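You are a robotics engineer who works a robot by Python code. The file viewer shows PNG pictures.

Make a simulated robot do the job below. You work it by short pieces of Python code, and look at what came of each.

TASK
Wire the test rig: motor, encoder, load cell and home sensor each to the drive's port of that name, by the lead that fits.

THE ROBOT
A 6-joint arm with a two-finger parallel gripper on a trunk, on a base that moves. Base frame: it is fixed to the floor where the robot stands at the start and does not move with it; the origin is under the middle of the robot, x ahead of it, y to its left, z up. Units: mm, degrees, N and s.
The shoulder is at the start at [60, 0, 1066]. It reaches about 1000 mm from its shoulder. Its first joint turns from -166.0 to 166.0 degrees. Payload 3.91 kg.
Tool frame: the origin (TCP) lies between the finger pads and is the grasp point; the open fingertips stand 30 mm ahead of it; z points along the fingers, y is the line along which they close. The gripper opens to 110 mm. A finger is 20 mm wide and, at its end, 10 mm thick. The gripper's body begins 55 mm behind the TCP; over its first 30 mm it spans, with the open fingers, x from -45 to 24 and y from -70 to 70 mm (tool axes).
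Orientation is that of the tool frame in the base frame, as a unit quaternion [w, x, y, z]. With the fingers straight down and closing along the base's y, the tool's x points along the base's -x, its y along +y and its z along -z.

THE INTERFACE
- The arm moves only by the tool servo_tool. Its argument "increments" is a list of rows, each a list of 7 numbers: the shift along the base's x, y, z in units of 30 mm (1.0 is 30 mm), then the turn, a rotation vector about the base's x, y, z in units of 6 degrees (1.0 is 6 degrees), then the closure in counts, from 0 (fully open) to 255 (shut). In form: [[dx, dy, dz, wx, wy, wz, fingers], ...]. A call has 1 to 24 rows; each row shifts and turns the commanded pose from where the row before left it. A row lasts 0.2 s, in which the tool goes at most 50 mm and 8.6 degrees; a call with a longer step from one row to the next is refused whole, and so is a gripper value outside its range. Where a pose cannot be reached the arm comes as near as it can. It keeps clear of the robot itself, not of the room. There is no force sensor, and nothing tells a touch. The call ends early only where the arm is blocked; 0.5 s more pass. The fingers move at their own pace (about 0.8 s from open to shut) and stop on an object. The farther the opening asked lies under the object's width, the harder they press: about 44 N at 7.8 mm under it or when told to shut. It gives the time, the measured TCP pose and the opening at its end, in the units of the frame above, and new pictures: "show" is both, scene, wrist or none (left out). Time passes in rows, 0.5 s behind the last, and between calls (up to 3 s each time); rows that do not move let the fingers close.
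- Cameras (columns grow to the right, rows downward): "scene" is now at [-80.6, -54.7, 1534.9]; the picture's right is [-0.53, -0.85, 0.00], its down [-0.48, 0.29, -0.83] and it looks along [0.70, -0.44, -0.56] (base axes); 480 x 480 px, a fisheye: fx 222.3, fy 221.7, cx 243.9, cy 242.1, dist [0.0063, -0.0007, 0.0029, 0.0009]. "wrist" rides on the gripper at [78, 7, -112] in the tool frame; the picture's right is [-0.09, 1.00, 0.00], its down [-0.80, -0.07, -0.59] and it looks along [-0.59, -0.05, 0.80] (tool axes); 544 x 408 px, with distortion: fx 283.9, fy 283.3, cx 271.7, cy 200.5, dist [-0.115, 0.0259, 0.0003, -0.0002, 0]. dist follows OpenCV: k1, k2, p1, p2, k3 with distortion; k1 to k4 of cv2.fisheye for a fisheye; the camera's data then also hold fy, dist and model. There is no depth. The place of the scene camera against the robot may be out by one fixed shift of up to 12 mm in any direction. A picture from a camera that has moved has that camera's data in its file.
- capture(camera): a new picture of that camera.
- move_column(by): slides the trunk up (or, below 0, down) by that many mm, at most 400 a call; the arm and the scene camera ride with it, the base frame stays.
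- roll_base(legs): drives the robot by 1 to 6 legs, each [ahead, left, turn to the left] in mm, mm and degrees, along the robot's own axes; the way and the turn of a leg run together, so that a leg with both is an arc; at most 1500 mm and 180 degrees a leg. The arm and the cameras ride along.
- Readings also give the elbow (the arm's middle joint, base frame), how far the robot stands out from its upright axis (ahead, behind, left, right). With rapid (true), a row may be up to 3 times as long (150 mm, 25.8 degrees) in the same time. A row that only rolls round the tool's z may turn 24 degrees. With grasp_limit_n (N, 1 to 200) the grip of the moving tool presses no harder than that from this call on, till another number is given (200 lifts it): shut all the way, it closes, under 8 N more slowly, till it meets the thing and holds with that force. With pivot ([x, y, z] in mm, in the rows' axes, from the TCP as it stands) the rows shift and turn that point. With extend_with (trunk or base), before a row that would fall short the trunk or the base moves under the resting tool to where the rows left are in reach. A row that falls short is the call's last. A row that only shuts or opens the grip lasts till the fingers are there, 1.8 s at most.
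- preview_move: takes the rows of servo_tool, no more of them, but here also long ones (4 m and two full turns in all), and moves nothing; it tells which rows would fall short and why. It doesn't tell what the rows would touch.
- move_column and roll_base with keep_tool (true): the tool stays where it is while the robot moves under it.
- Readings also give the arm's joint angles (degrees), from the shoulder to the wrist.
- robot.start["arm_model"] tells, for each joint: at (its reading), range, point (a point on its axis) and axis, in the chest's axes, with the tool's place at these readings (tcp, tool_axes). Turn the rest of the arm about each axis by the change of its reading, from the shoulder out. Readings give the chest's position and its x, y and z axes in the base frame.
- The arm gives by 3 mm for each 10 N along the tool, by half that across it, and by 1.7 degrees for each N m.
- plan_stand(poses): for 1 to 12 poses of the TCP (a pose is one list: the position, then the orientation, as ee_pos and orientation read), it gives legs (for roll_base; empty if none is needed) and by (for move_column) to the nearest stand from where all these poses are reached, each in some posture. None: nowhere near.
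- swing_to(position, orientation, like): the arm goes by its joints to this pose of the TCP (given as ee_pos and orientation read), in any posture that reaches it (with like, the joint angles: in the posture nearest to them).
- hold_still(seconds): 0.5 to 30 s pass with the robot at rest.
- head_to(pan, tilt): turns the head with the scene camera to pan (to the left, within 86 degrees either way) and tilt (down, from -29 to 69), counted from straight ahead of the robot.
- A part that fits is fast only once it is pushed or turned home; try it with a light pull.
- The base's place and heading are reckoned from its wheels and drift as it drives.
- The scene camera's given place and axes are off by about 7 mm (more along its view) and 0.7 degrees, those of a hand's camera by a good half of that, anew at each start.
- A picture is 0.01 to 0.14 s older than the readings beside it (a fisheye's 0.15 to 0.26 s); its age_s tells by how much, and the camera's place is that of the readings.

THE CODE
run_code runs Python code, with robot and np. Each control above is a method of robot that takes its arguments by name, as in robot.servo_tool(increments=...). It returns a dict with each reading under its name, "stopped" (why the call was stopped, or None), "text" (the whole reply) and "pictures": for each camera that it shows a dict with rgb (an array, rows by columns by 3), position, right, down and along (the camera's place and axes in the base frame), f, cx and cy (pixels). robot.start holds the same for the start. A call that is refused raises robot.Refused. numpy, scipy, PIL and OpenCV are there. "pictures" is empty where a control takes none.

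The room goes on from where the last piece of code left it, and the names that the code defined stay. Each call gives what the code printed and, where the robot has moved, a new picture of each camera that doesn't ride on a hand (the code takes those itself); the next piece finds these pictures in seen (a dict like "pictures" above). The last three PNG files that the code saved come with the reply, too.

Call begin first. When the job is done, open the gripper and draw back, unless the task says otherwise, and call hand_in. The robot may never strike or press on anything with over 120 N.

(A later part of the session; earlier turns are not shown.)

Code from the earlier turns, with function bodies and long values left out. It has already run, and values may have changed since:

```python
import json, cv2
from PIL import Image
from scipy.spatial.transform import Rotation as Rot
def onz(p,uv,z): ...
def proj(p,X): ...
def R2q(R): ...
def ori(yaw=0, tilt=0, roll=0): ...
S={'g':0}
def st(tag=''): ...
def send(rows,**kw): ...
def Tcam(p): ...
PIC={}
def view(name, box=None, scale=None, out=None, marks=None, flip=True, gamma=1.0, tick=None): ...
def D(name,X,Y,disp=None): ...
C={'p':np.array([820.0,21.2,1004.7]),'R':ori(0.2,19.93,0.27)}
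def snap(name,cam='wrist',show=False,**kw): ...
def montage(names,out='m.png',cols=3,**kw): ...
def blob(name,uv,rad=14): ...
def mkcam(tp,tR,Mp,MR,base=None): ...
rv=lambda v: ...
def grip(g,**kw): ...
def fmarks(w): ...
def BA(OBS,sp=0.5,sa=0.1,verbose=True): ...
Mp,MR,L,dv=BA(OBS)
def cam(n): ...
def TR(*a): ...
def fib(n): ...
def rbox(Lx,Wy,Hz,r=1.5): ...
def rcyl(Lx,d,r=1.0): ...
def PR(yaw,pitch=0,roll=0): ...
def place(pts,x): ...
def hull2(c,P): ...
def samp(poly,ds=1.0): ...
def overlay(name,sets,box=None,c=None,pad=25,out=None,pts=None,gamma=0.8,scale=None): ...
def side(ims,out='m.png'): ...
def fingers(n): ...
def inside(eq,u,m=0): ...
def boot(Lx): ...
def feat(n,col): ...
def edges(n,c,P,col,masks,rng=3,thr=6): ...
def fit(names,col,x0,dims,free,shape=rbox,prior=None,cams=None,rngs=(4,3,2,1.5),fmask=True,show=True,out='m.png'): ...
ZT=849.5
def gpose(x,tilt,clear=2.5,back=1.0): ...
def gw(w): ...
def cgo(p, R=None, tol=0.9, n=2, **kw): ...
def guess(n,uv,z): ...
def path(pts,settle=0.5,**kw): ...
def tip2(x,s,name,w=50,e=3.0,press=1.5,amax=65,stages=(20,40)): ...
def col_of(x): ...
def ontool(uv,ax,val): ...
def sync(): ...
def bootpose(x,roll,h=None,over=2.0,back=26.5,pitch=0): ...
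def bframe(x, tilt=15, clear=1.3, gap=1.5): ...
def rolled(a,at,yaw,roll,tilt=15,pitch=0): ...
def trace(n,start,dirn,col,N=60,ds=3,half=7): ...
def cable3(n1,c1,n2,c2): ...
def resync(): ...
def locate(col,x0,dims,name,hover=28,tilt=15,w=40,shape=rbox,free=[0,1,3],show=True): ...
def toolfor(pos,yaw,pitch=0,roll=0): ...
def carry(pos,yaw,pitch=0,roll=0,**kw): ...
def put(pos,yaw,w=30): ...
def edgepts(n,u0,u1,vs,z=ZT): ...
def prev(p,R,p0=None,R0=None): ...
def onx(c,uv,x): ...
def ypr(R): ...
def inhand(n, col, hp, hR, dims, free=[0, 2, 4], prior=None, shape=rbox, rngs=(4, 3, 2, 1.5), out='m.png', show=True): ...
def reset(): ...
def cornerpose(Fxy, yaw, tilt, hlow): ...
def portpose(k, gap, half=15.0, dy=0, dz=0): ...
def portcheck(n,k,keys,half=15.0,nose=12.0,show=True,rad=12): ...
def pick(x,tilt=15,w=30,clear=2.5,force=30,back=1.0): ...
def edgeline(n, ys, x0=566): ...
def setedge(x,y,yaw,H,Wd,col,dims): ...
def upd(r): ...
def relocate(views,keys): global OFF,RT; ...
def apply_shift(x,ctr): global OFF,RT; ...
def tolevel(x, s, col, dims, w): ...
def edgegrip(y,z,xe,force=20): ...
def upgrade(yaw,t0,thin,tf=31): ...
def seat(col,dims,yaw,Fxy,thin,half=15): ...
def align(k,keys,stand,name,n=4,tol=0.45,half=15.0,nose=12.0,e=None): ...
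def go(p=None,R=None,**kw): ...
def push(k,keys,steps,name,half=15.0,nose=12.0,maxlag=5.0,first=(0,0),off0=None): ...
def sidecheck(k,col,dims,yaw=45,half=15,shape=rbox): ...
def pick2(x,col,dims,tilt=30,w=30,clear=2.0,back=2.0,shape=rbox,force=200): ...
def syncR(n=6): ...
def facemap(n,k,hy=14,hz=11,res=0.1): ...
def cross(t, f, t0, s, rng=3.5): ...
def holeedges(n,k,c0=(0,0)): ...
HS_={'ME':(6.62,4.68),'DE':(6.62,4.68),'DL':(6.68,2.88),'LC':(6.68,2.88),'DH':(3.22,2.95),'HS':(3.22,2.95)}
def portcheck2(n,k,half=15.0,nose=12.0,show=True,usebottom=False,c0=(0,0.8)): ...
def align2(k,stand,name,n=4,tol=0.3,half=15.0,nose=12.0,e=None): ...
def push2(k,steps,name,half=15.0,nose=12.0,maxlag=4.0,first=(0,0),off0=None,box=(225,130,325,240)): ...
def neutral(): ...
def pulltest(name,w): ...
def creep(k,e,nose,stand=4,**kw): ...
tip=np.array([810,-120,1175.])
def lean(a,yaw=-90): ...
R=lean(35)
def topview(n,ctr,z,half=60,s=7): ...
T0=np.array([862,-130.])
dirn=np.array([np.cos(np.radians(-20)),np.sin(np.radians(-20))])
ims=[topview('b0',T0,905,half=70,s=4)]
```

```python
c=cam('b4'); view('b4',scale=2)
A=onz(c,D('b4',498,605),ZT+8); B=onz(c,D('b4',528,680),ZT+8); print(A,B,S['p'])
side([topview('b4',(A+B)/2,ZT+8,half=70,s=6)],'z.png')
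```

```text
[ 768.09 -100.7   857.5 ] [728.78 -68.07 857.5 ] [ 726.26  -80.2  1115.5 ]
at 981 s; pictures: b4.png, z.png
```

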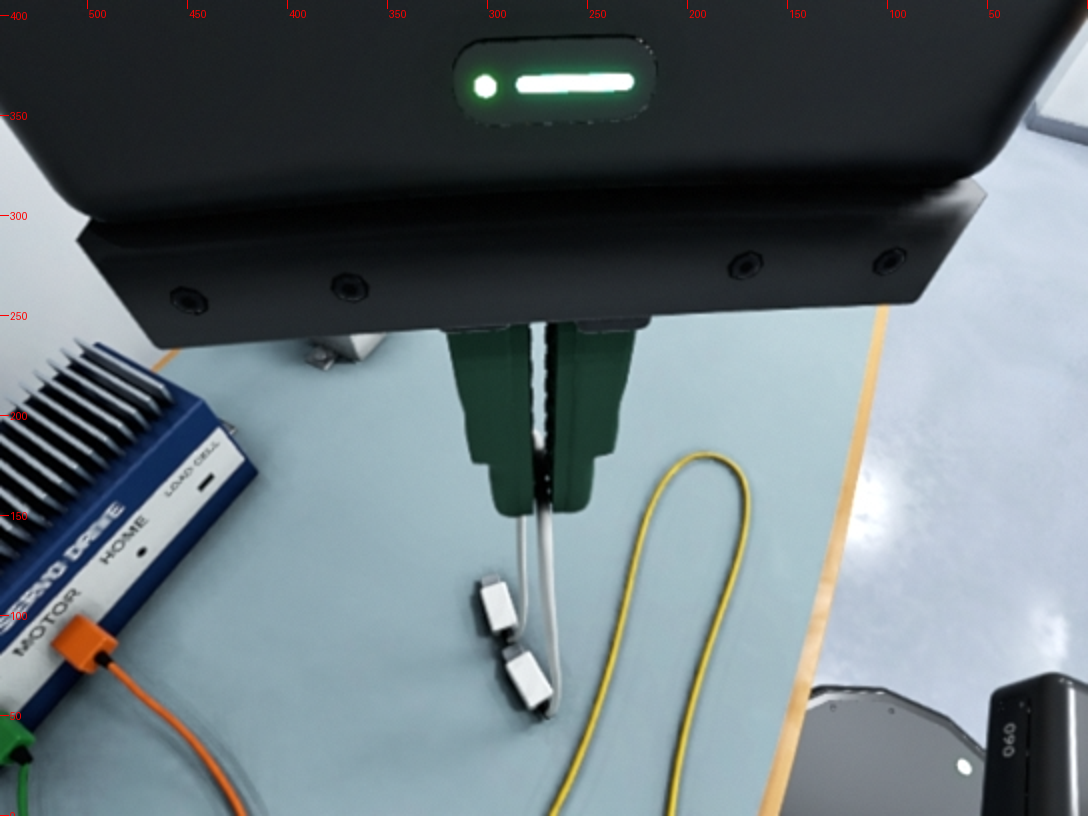

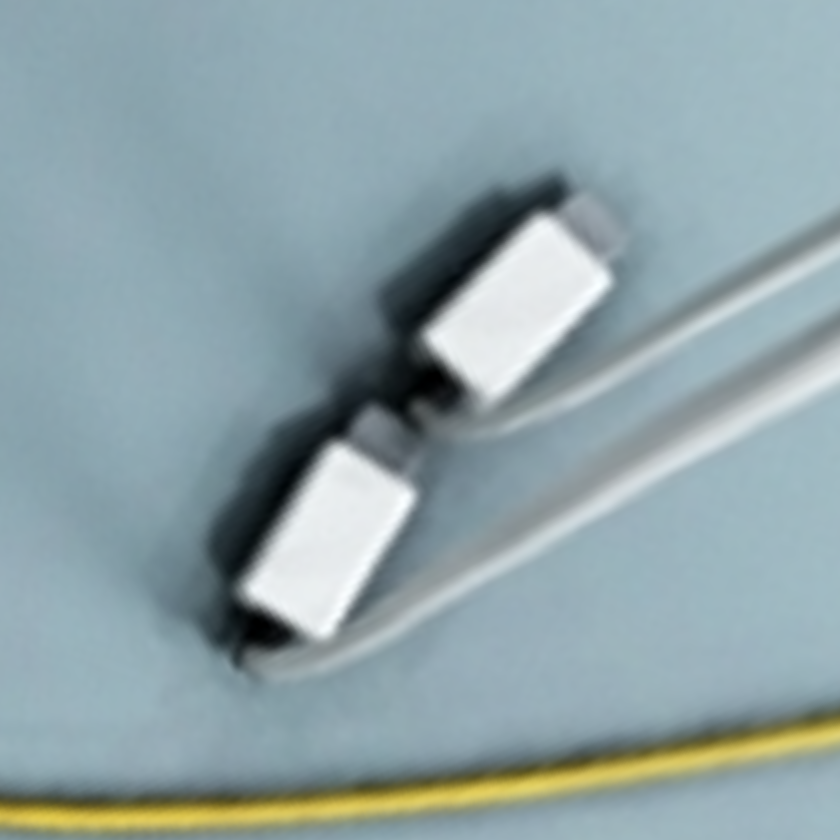

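```python
go([745,-85,1150],step=10,quiet=True,settle=0); go([760,-90,1180],step=10,quiet=True,settle=0)
T0=np.array([868,-150.]); go([*T0,1178],ori(-115,0),step=10); upd(robot.hold_still(seconds=3)); snap('b0')
side([topview('b0',T0,900,half=70,s=6)],'z.png')
```

```text
cmd [ 868. -150. 1178.] [ 0.    0.   -1.    0.91 -0.42  0.  ] err [ 0.71 -2.05 -0.6 ] [0.08 0.08 0.11] w 3.6 j [ -5.2  42.3  29.4   0.2 108.5 119.6]
at 992 s; pictures: scene, z.png
```

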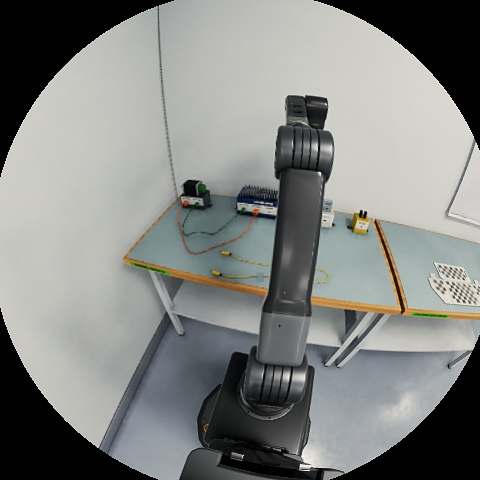

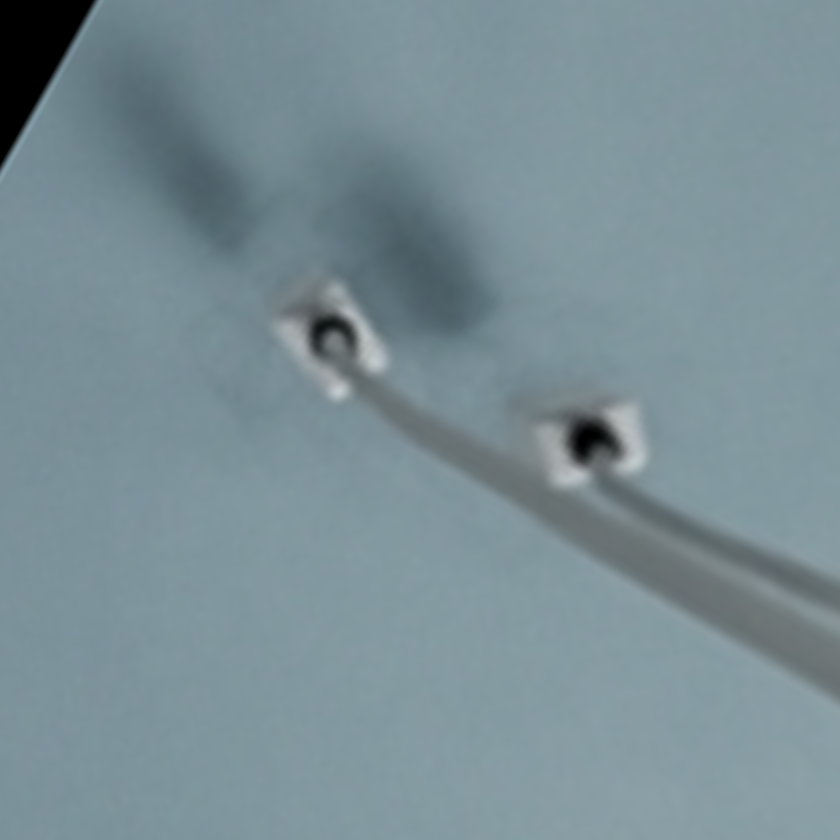

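```python
ims=[]
for i,(d,z) in enumerate([(8,1162),(30,1150),(50,1132),(70,1112)]):
    go([*(T0-dirn*d),z],step=7,quiet=True); snap('b%d'%(i+1)); ims.append(topview('b%d'%(i+1),T0-dirn*30,ZT+12,half=70,s=3.4))
side(ims,'z.png')
```

```text
at 1004 s; pictures: scene, z.png
```

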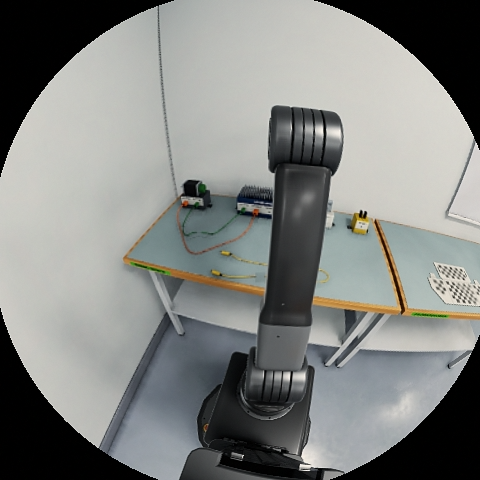

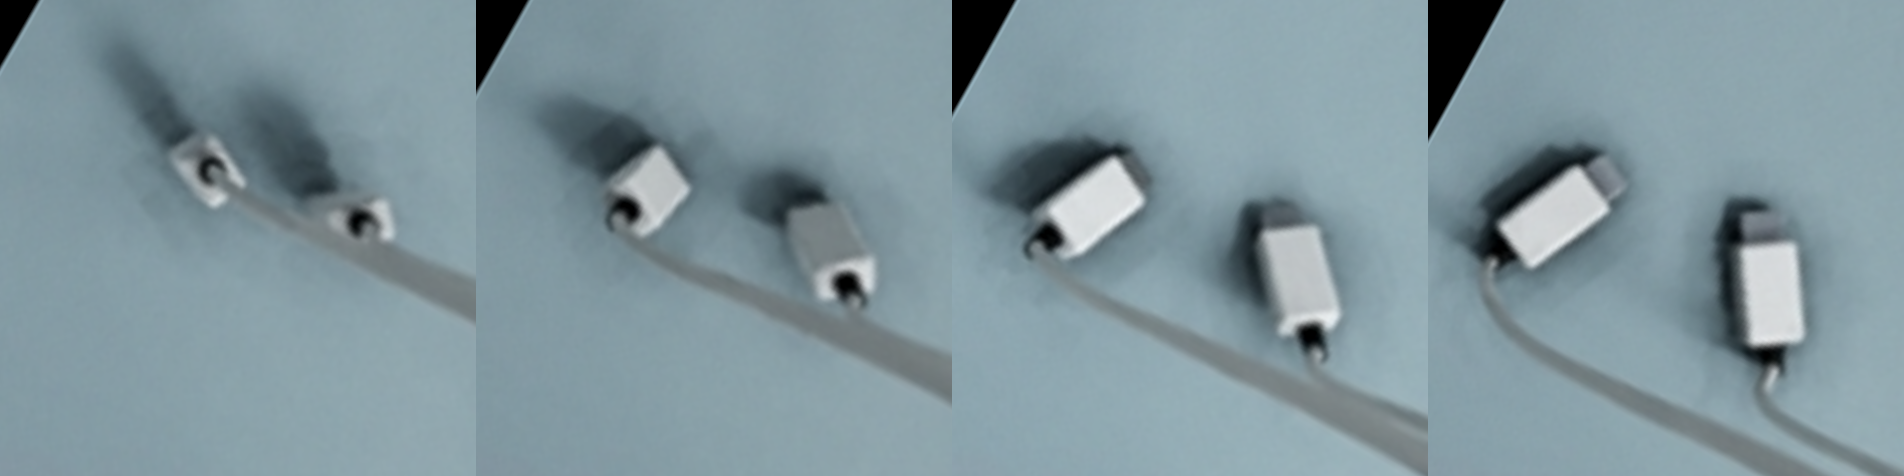

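```python
ims=[]
for i,p in enumerate([(755,-105,1085),(705,-80,1035),(665,-58,970),(642,-45,915),(638,-42,ZT+38)]):
    go(p,step=12,quiet=True); snap('b%d'%(i+1)); ims.append(topview('b%d'%(i+1),T0-dirn*30,ZT+12,half=70,s=2.8))
grip(gw(16)); go(C['p']+[0,0,40],step=12,quiet=True)
side(ims,'z.png')
go([780,-130,1020],ori(0,0),g=0); snap('v2',show=True,scale=2)
```

```text
grip 218 w 15.4
cmd [ 780. -130. 1020.] [ 0.  0. -1.  0.  1.  0.] err [ 0.98 -1.97 -1.4 ] [-0.16  0.2   0.38] w 109.9 j [-8.2 31.8 71.8 -0.1 76.4  7.5]
at 1023 s; pictures: scene, z.png, v2.png
```

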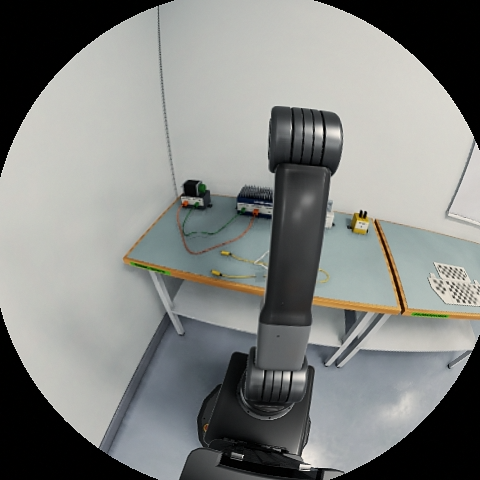

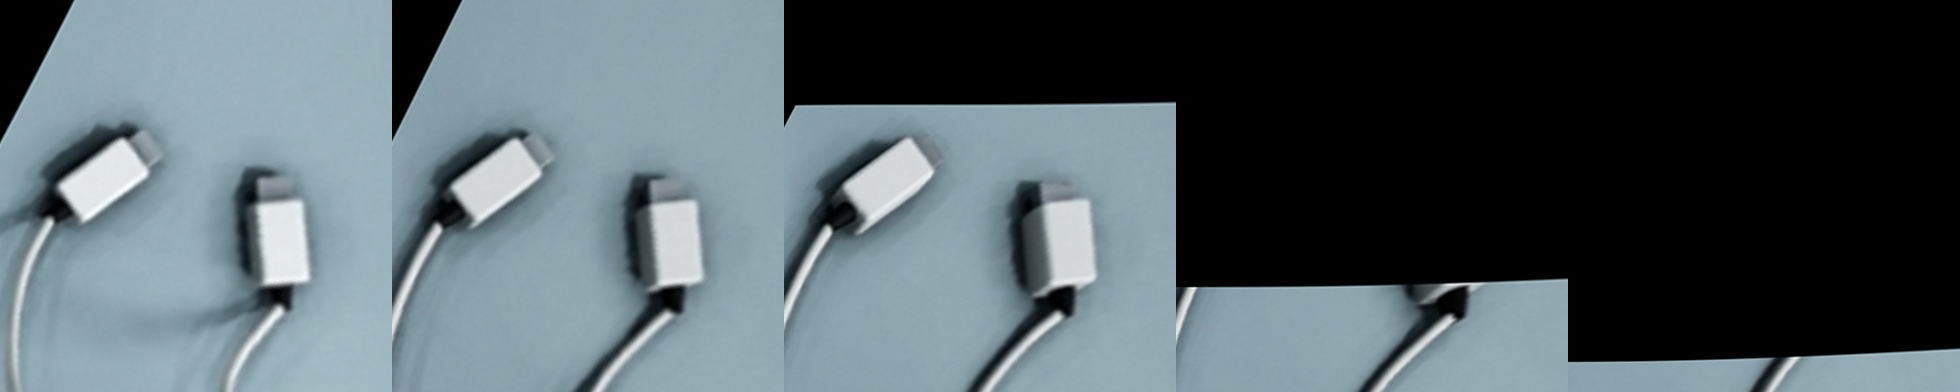

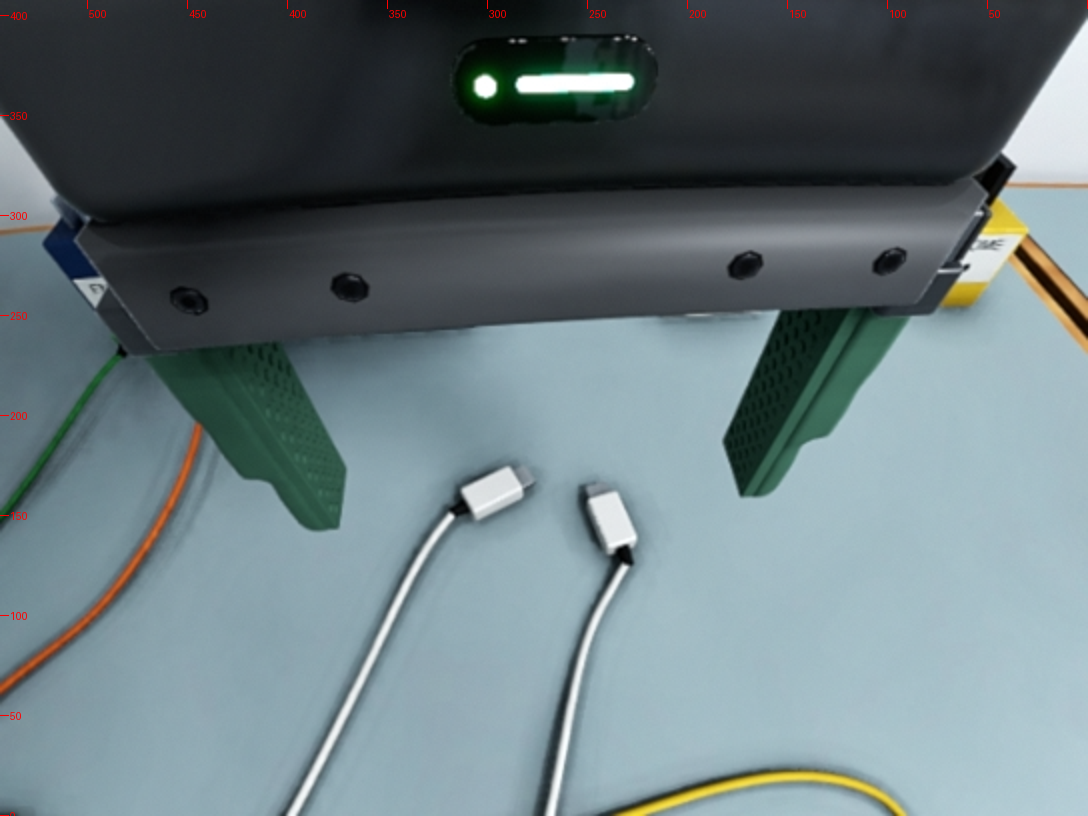

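```python
c=cam('v2'); DWF=[29.5,16.6,11.7]
A=onz(c,D('v2',492,492),ZT+9); B=onz(c,D('v2',612,520),ZT+9); print(A,B)
x=locate('w',[*A[:2],ZT+5.85,-55,0,0],DWF,'l1',hover=28,tilt=15,w=40,show=False)
p,R=gpose(x,30); go(p+[0,0,24],R,quiet=True); snap('l2')
xw=fit(['v2','l1','l2'],'w',x[:6],DWF,[0,1,2,3,6,7,8],rngs=(4,3,2,1.5))
view('l2',box=(200,90,350,240),scale=7,out='z.png')
```

```text
[ 850.   -111.21  858.5 ] [ 828.38 -173.2   858.5 ]
fit [ 851.22 -109.84  855.35  -65.46    0.      0.     29.5    16.6    11.7 ] n [123] med 0.13941805965731646
fit [ 851.45 -110.84  854.63  -64.48    0.      0.     29.54   16.94   11.77] n [77, 126, 115] med 0.3402999995471987
at 1030 s; pictures: scene, m.png, z.png
```

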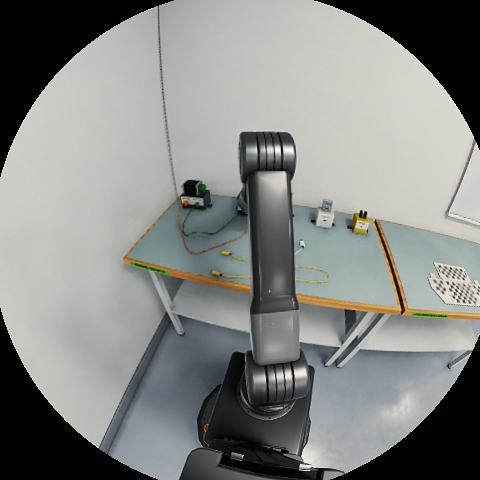

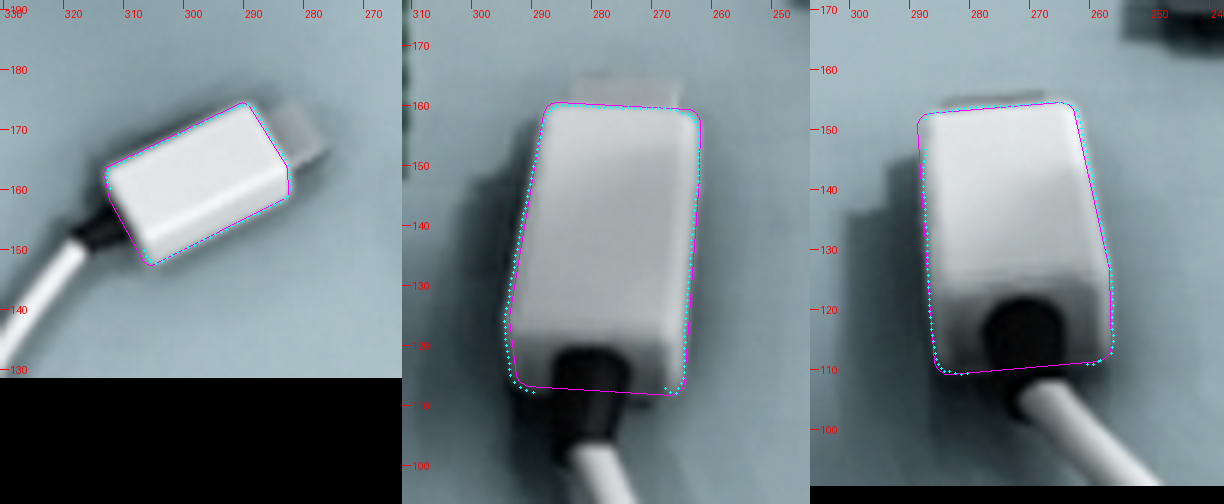

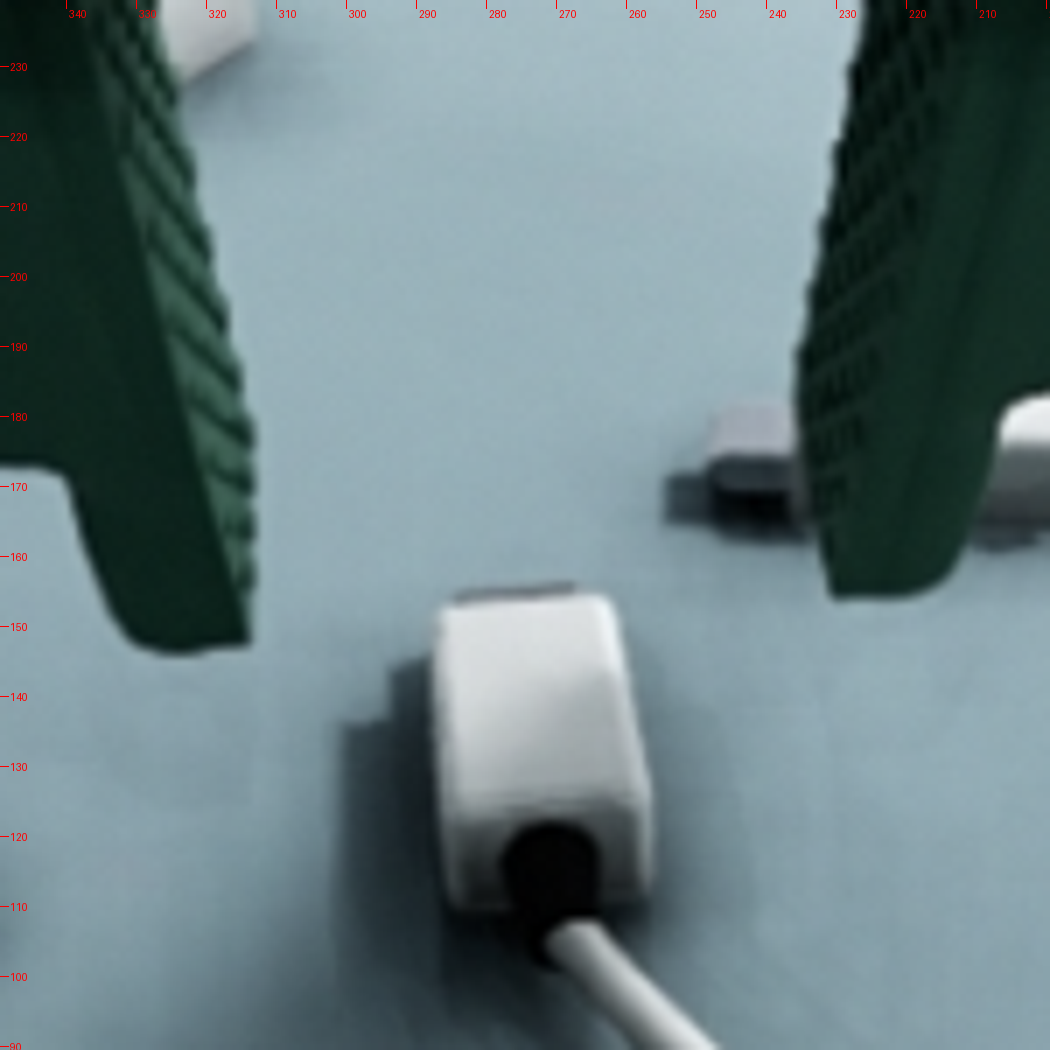

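```python
DWF=[29.5,16.9,11.8]
x=fit(['l2'],'w',[*xw[:2],ZT+5.6,xw[3],0,0],DWF,[0,1,3],rngs=(3,2),show=False)
pick2(x,'w',DWF,clear=1.2)
go(C['p']+[0,0,40],step=10,quiet=True); snap('j6')
carry([890,-85,L['DL'][2]+5],-20,quiet=True,settle=0)
carry([915,L['DL'][1],L['DL'][2]],0,quiet=True); syncR(3)
k='DL'; p,R=portpose(k,36,14.75); go(p+S['off'],R,quiet=True); cgo(p,R,quiet=True); snap('p1',show=True,scale=2)
print(HS_)
```

```text
fit [ 851.   -110.43  855.1   -65.25    0.      0.     29.5    16.9    11.8 ] n [121] med 0.11671975624128095
  at [844.17 -95.08 882.8 ] miss [ 0.43 -0.4   1.12]
grip 255 w 16.1
grip 255 w 15.7
fit [ 851.74 -112.95  855.1   -66.38    0.      0.     29.5    16.9    11.8 ] n [117] med 0.3902126193392519
hand by pick [-0.93  0.   32.35] by picture [-3.24 -0.27 33.97] TCP z 882.8999999999996
orientation bias [-0.05 -0.08  0.09]
  at [911.09 -69.81 917.1 ] miss [-0.75 -0.2  -0.01]
{'ME': (6.62, 4.68), 'DE': (6.62, 4.68), 'DL': (6.68, 2.88), 'LC': (6.68, 2.88), 'DH': (3.22, 2.95), 'HS': (3.22, 2.95)}
at 1049 s; pictures: scene, m1.png, p1.png
```

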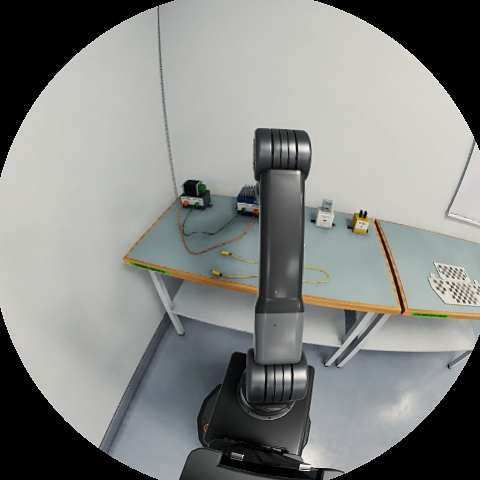

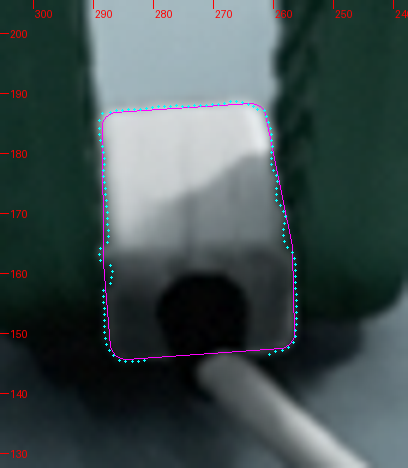

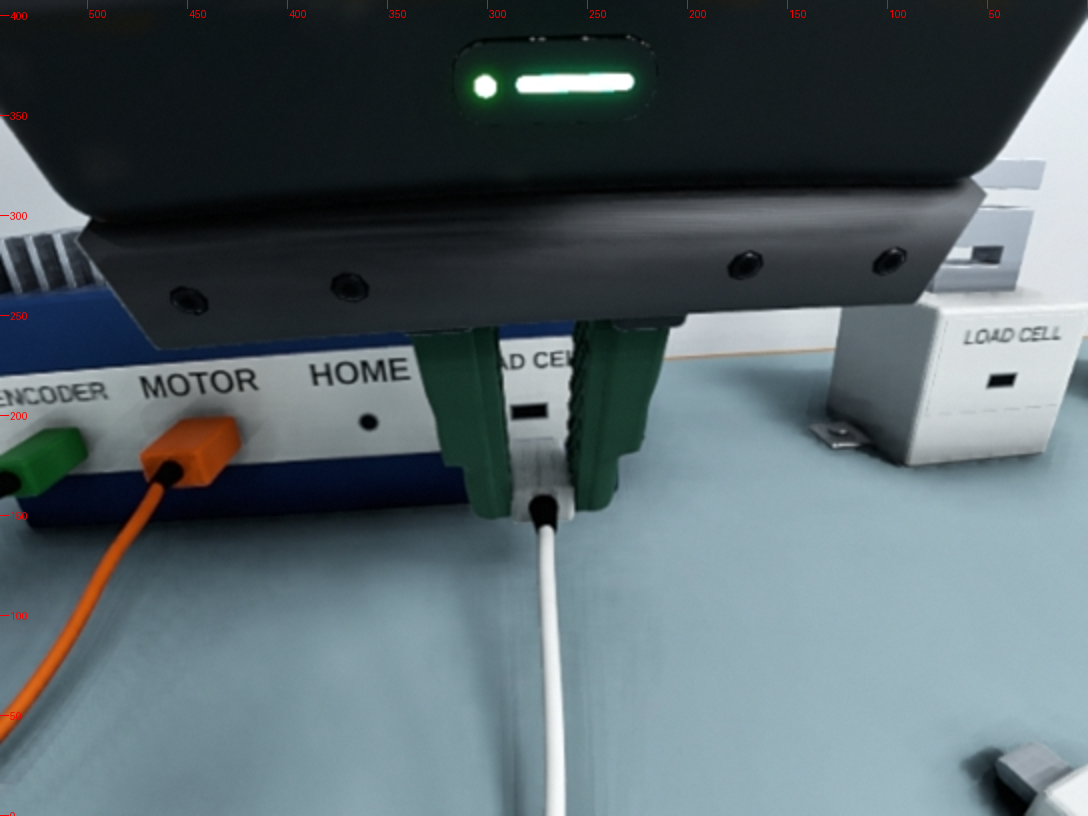

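```python
hp,hR=S['hand']; d=hR@np.array([-1.0,0,0.6]); S['hand']=(hp+d,hR); print(S['hand'][0])
kw=dict(half=14.75,nose=9.0)
e=portcheck2('p1',k,c0=(0,0),**kw)
e=align2(k,11,'p2',e=e,**kw)
```

```text
[-2.68  0.   32.95]
p1 edges [ 6.75 -6.75  2.55 -3.25] | tip - port [-28.66  -0.22   1.1 ] yaw,pitch,roll [ 0.05  0.21 -0.12]
p2 edges [ 7.05 -6.25  3.65 -2.55] | tip - port [-10.59  -0.69  -0.22] yaw,pitch,roll [ 0.05  0.21 -0.12]
p2 edges [ 7.05 -6.25  3.75 -2.55] | tip - port [-10.59  -0.69  -0.32] yaw,pitch,roll [ 0.05  0.21 -0.12]
p2 edges [ 7.55 -6.15  3.25 -2.65] | tip - port [-10.24   0.61   0.45] yaw,pitch,roll [ 0.05  0.21 -0.12]
p2 edges [ 7.55 -6.05  3.25 -2.65] | tip - port [-10.24   0.56   0.45] yaw,pitch,roll [ 0.05  0.21 -0.12]
at 1054 s; pictures: scene, p1.png, p2.png
```

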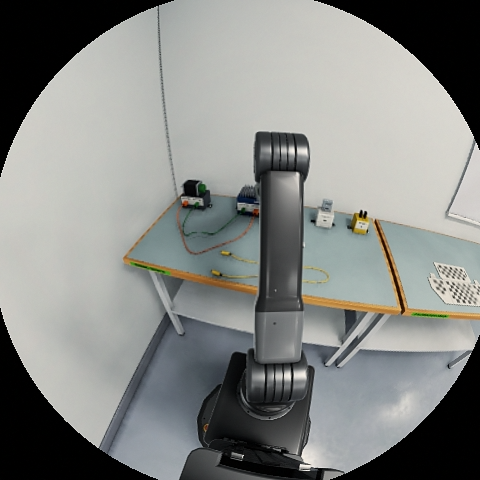

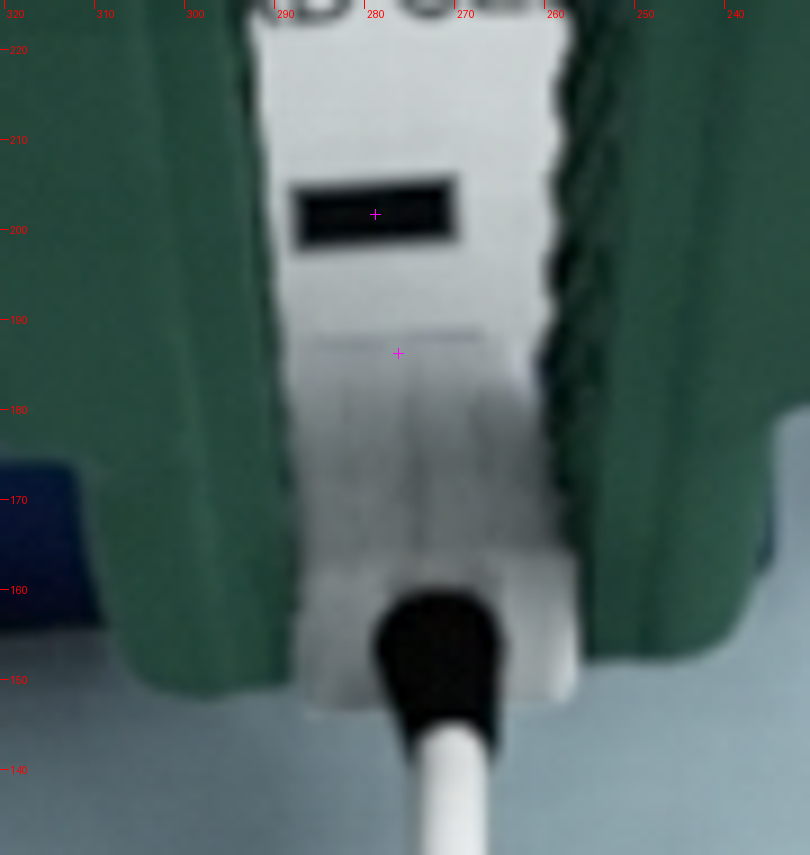

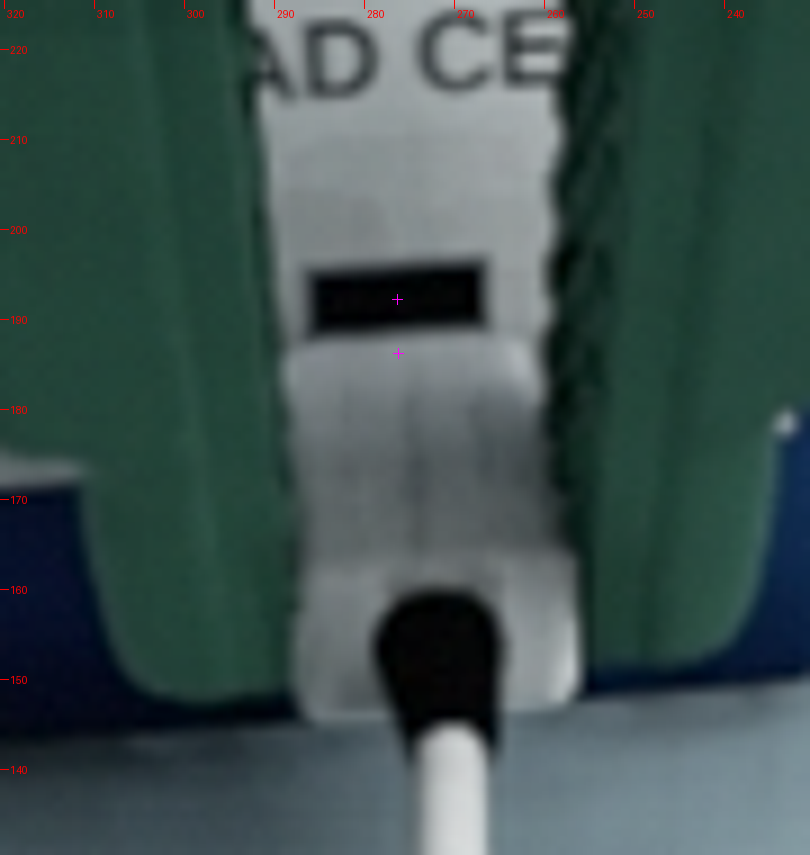

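```python
go(C['p']+[0,-0.3,0],quiet=True)
e=creep(k,e,9.0,half=14.75)
push2(k,[2.5,2.5,2.5],'q',maxlag=3,first=np.clip(-0.7*e[1:],-0.6,0.6),**kw)
```

```text
p3 edges [ 7.05 -6.35  3.05 -0.65] | tip - port [-3.59  0.35 -0.6 ] yaw,pitch,roll [ 0.05  0.1  -0.14]
   tip [-1.75  1.24  0.17] lag [ 0.65 -0.79 -0.18] w 15.7
   tip [-0.2   0.97 -0.42] lag [ 1.55 -0.66  0.32] w 15.7
   tip [ 2.48 -0.09 -0.38] lag [1.21 0.43 0.02] w 15.7
at 1060 s; pictures: scene, m.png
```

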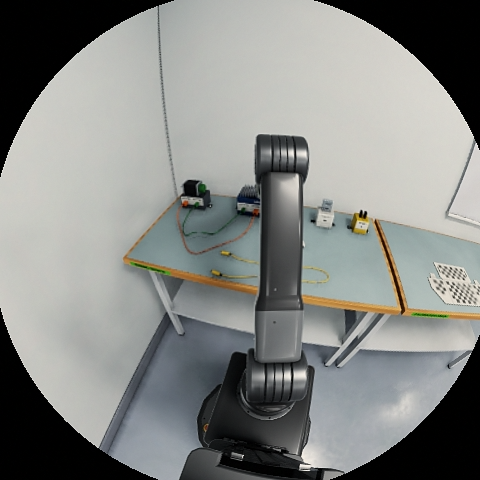

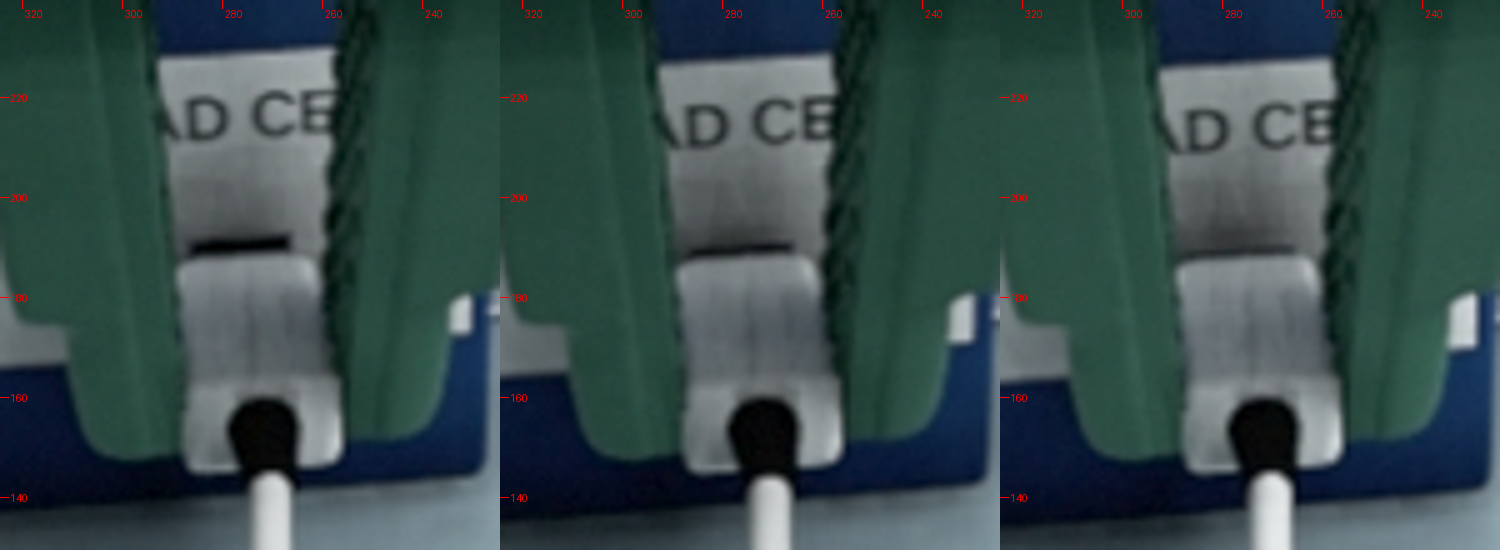

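```python
push2(k,[2.5,2.5,2,2,2,2,2],'q',maxlag=5.5,off0=S['off'],**kw)
```

```text
tip [ 4.22 -0.35  0.85] lag [ 1.92  0.46 -1.28] w 15.7
   tip [ 3.91 -0.65 -0.47] lag [ 4.65  0.91 -0.08] w 15.7
   tip [ 5.27 -0.81 -0.86] lag [5.23 1.12 0.22] w 15.7
   tip [ 6.97 -1.11 -0.46] lag [ 5.53  1.42 -0.18] w 15.7
at 1064 s; pictures: scene, m.png
```

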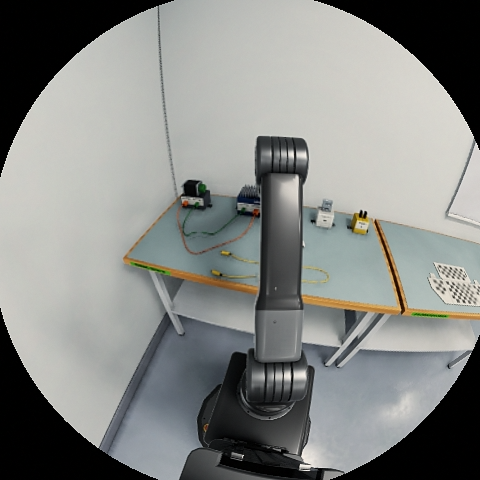

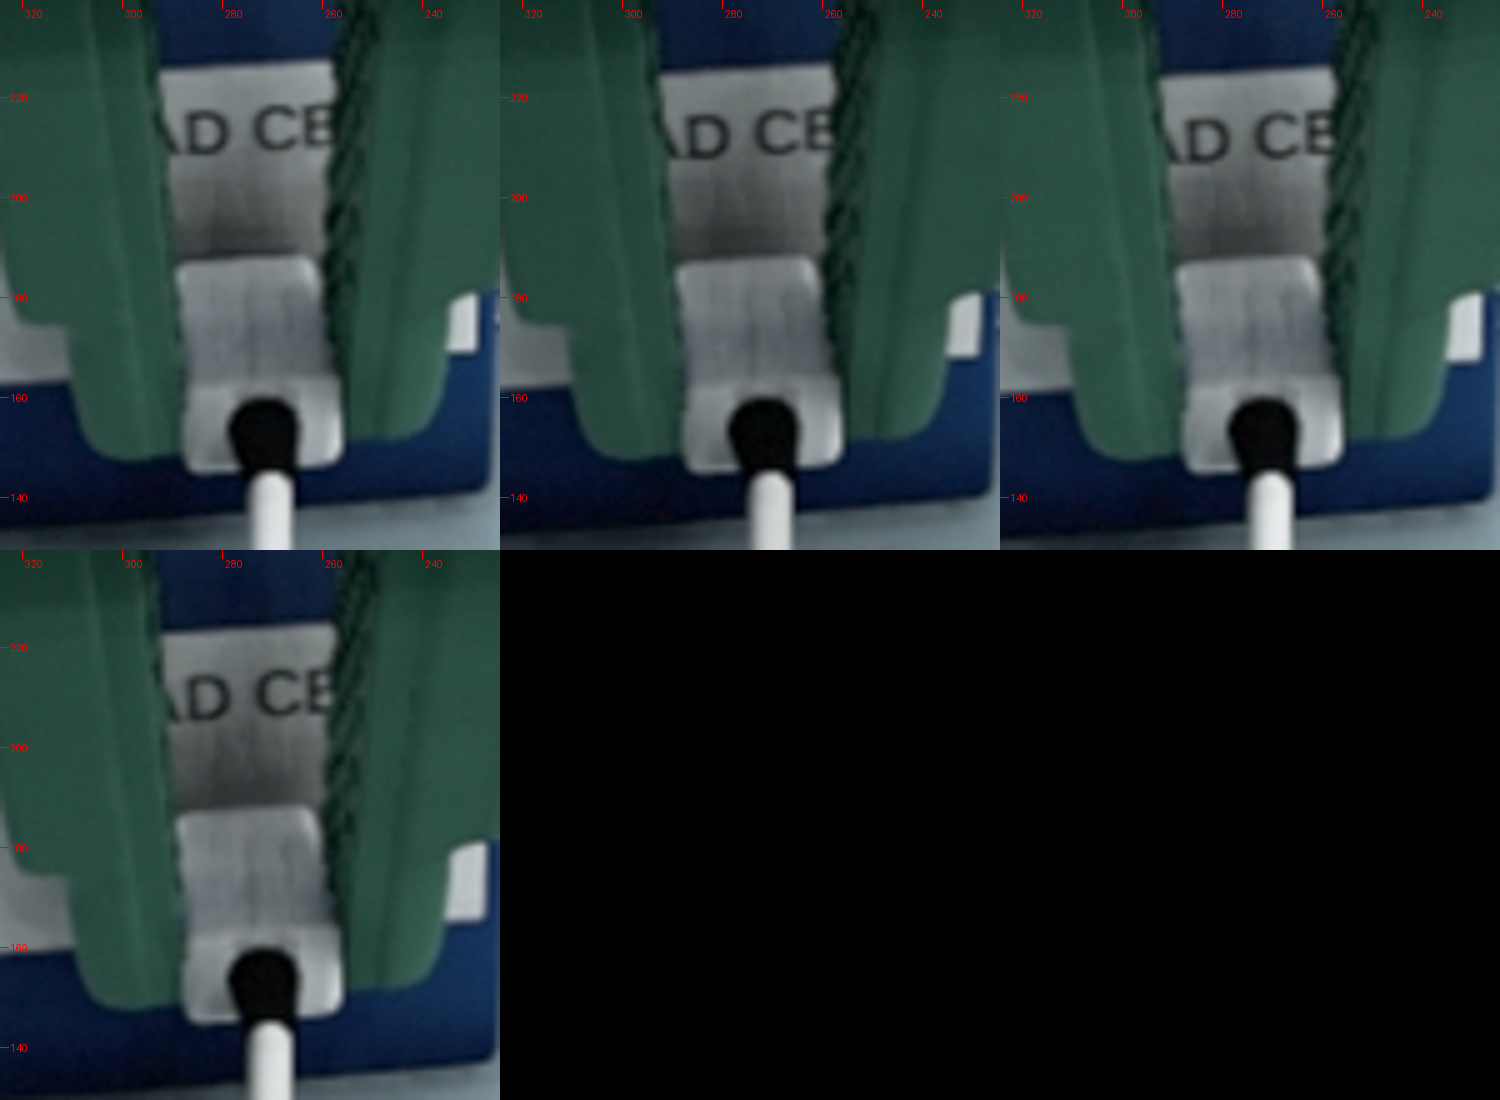

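```python
push2(k,[1.5,1.5,1.5,1.5],'q',maxlag=7.0,off0=S['off'],first=(-0.7,0),**kw)
```

```text
tip [10.52 -0.43 -0.36] lag [ 3.48  0.04 -0.28] w 15.7
   tip [10.6  -0.42 -0.34] lag [ 4.85  0.08 -0.38] w 15.7
   tip [10.58 -0.55 -0.41] lag [ 6.26  0.04 -0.48] w 15.7
   tip [10.53 -0.49 -0.48] lag [ 7.63  0.09 -0.68] w 15.7
at 1068 s; pictures: scene, m.png
```

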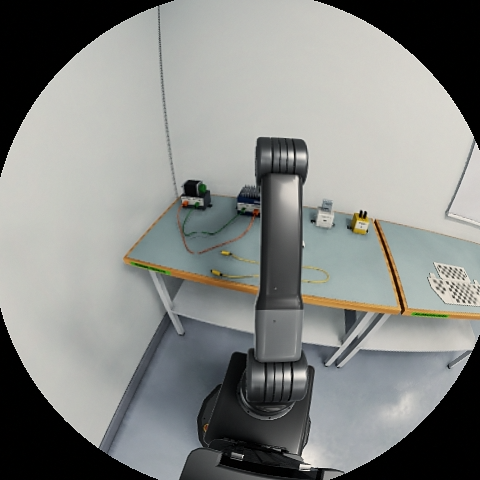

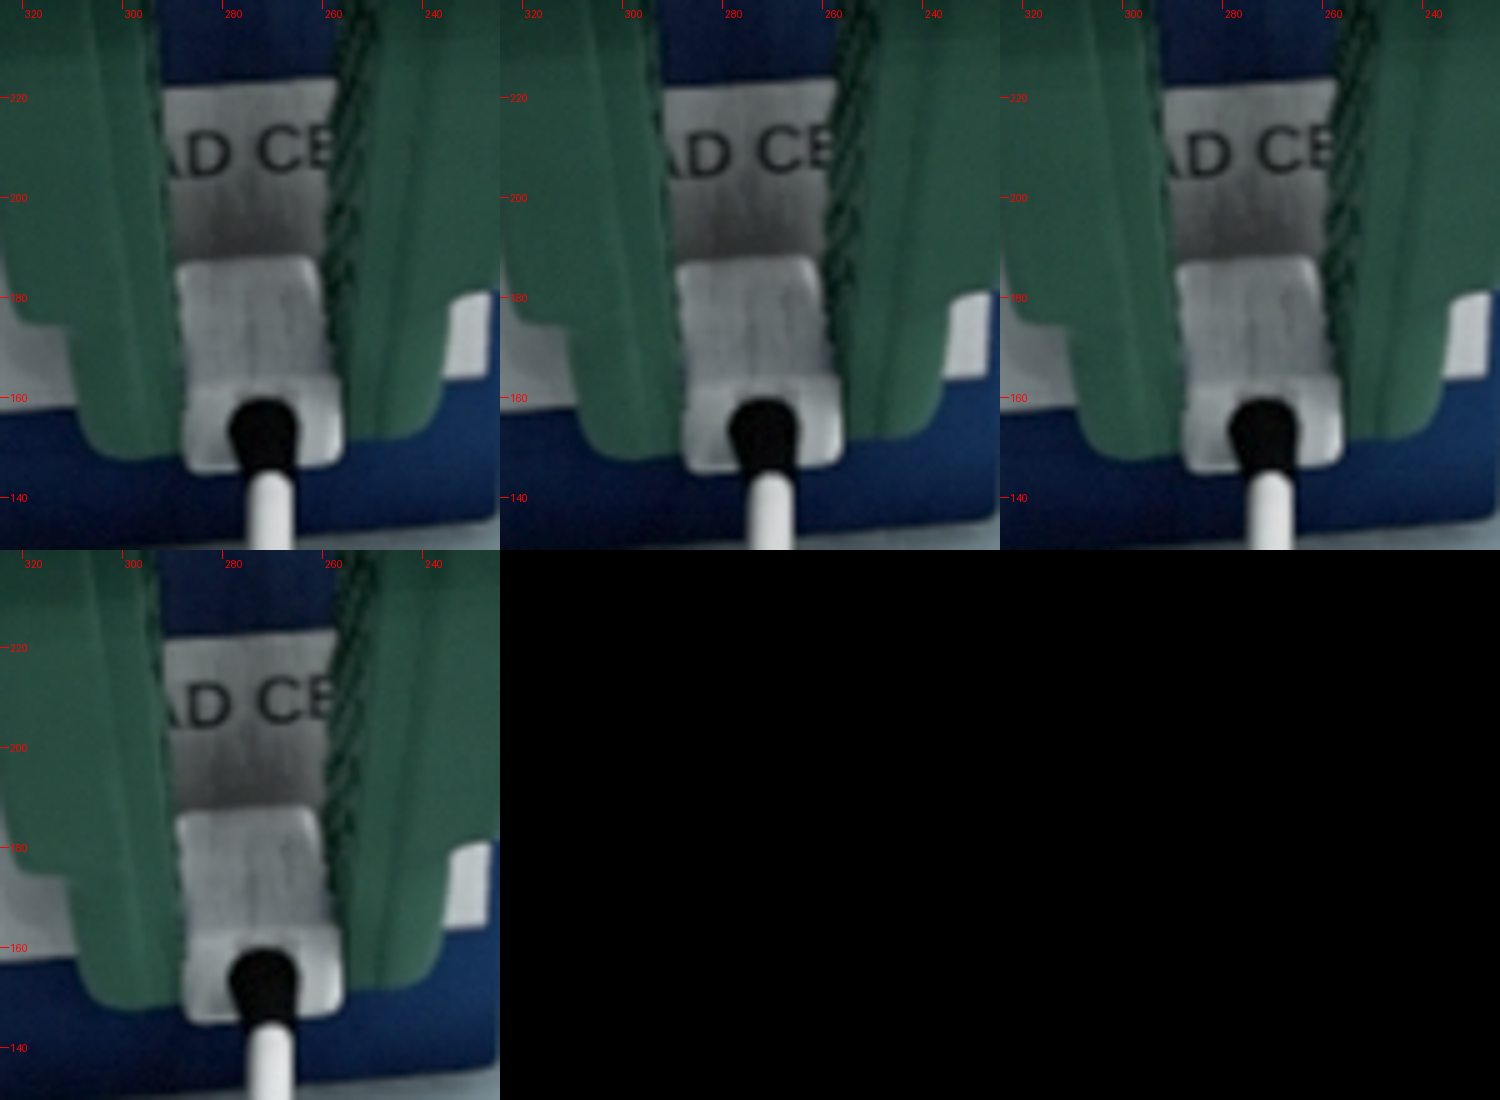

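```python
neutral(); pulltest('r',32)
go(C['p']+[-40,0,50],quiet=True,settle=0); go([820,-170,1000],ori(0,10),g=0); snap('v2',show=True,scale=2)
```

```text
lag [0.49 0.18 0.26] at [950.59 -70.03 916.5 ]
grip 255 w 16.8
pull lag [-0.93  0.1  -1.94] at [947.01 -69.95 918.7 ]
grip 181 w 31.9
cmd [ 820. -170. 1000.] [ 0.17  0.   -0.98  0.    1.    0.  ] err [-0.28 -3.59 -1.7 ] [-0.14  0.09  0.15] w 109.7 j [-3.7 33.4 73.3 -0.7 63.3  3.4]
at 1080 s; pictures: scene, m.png, v2.png
```

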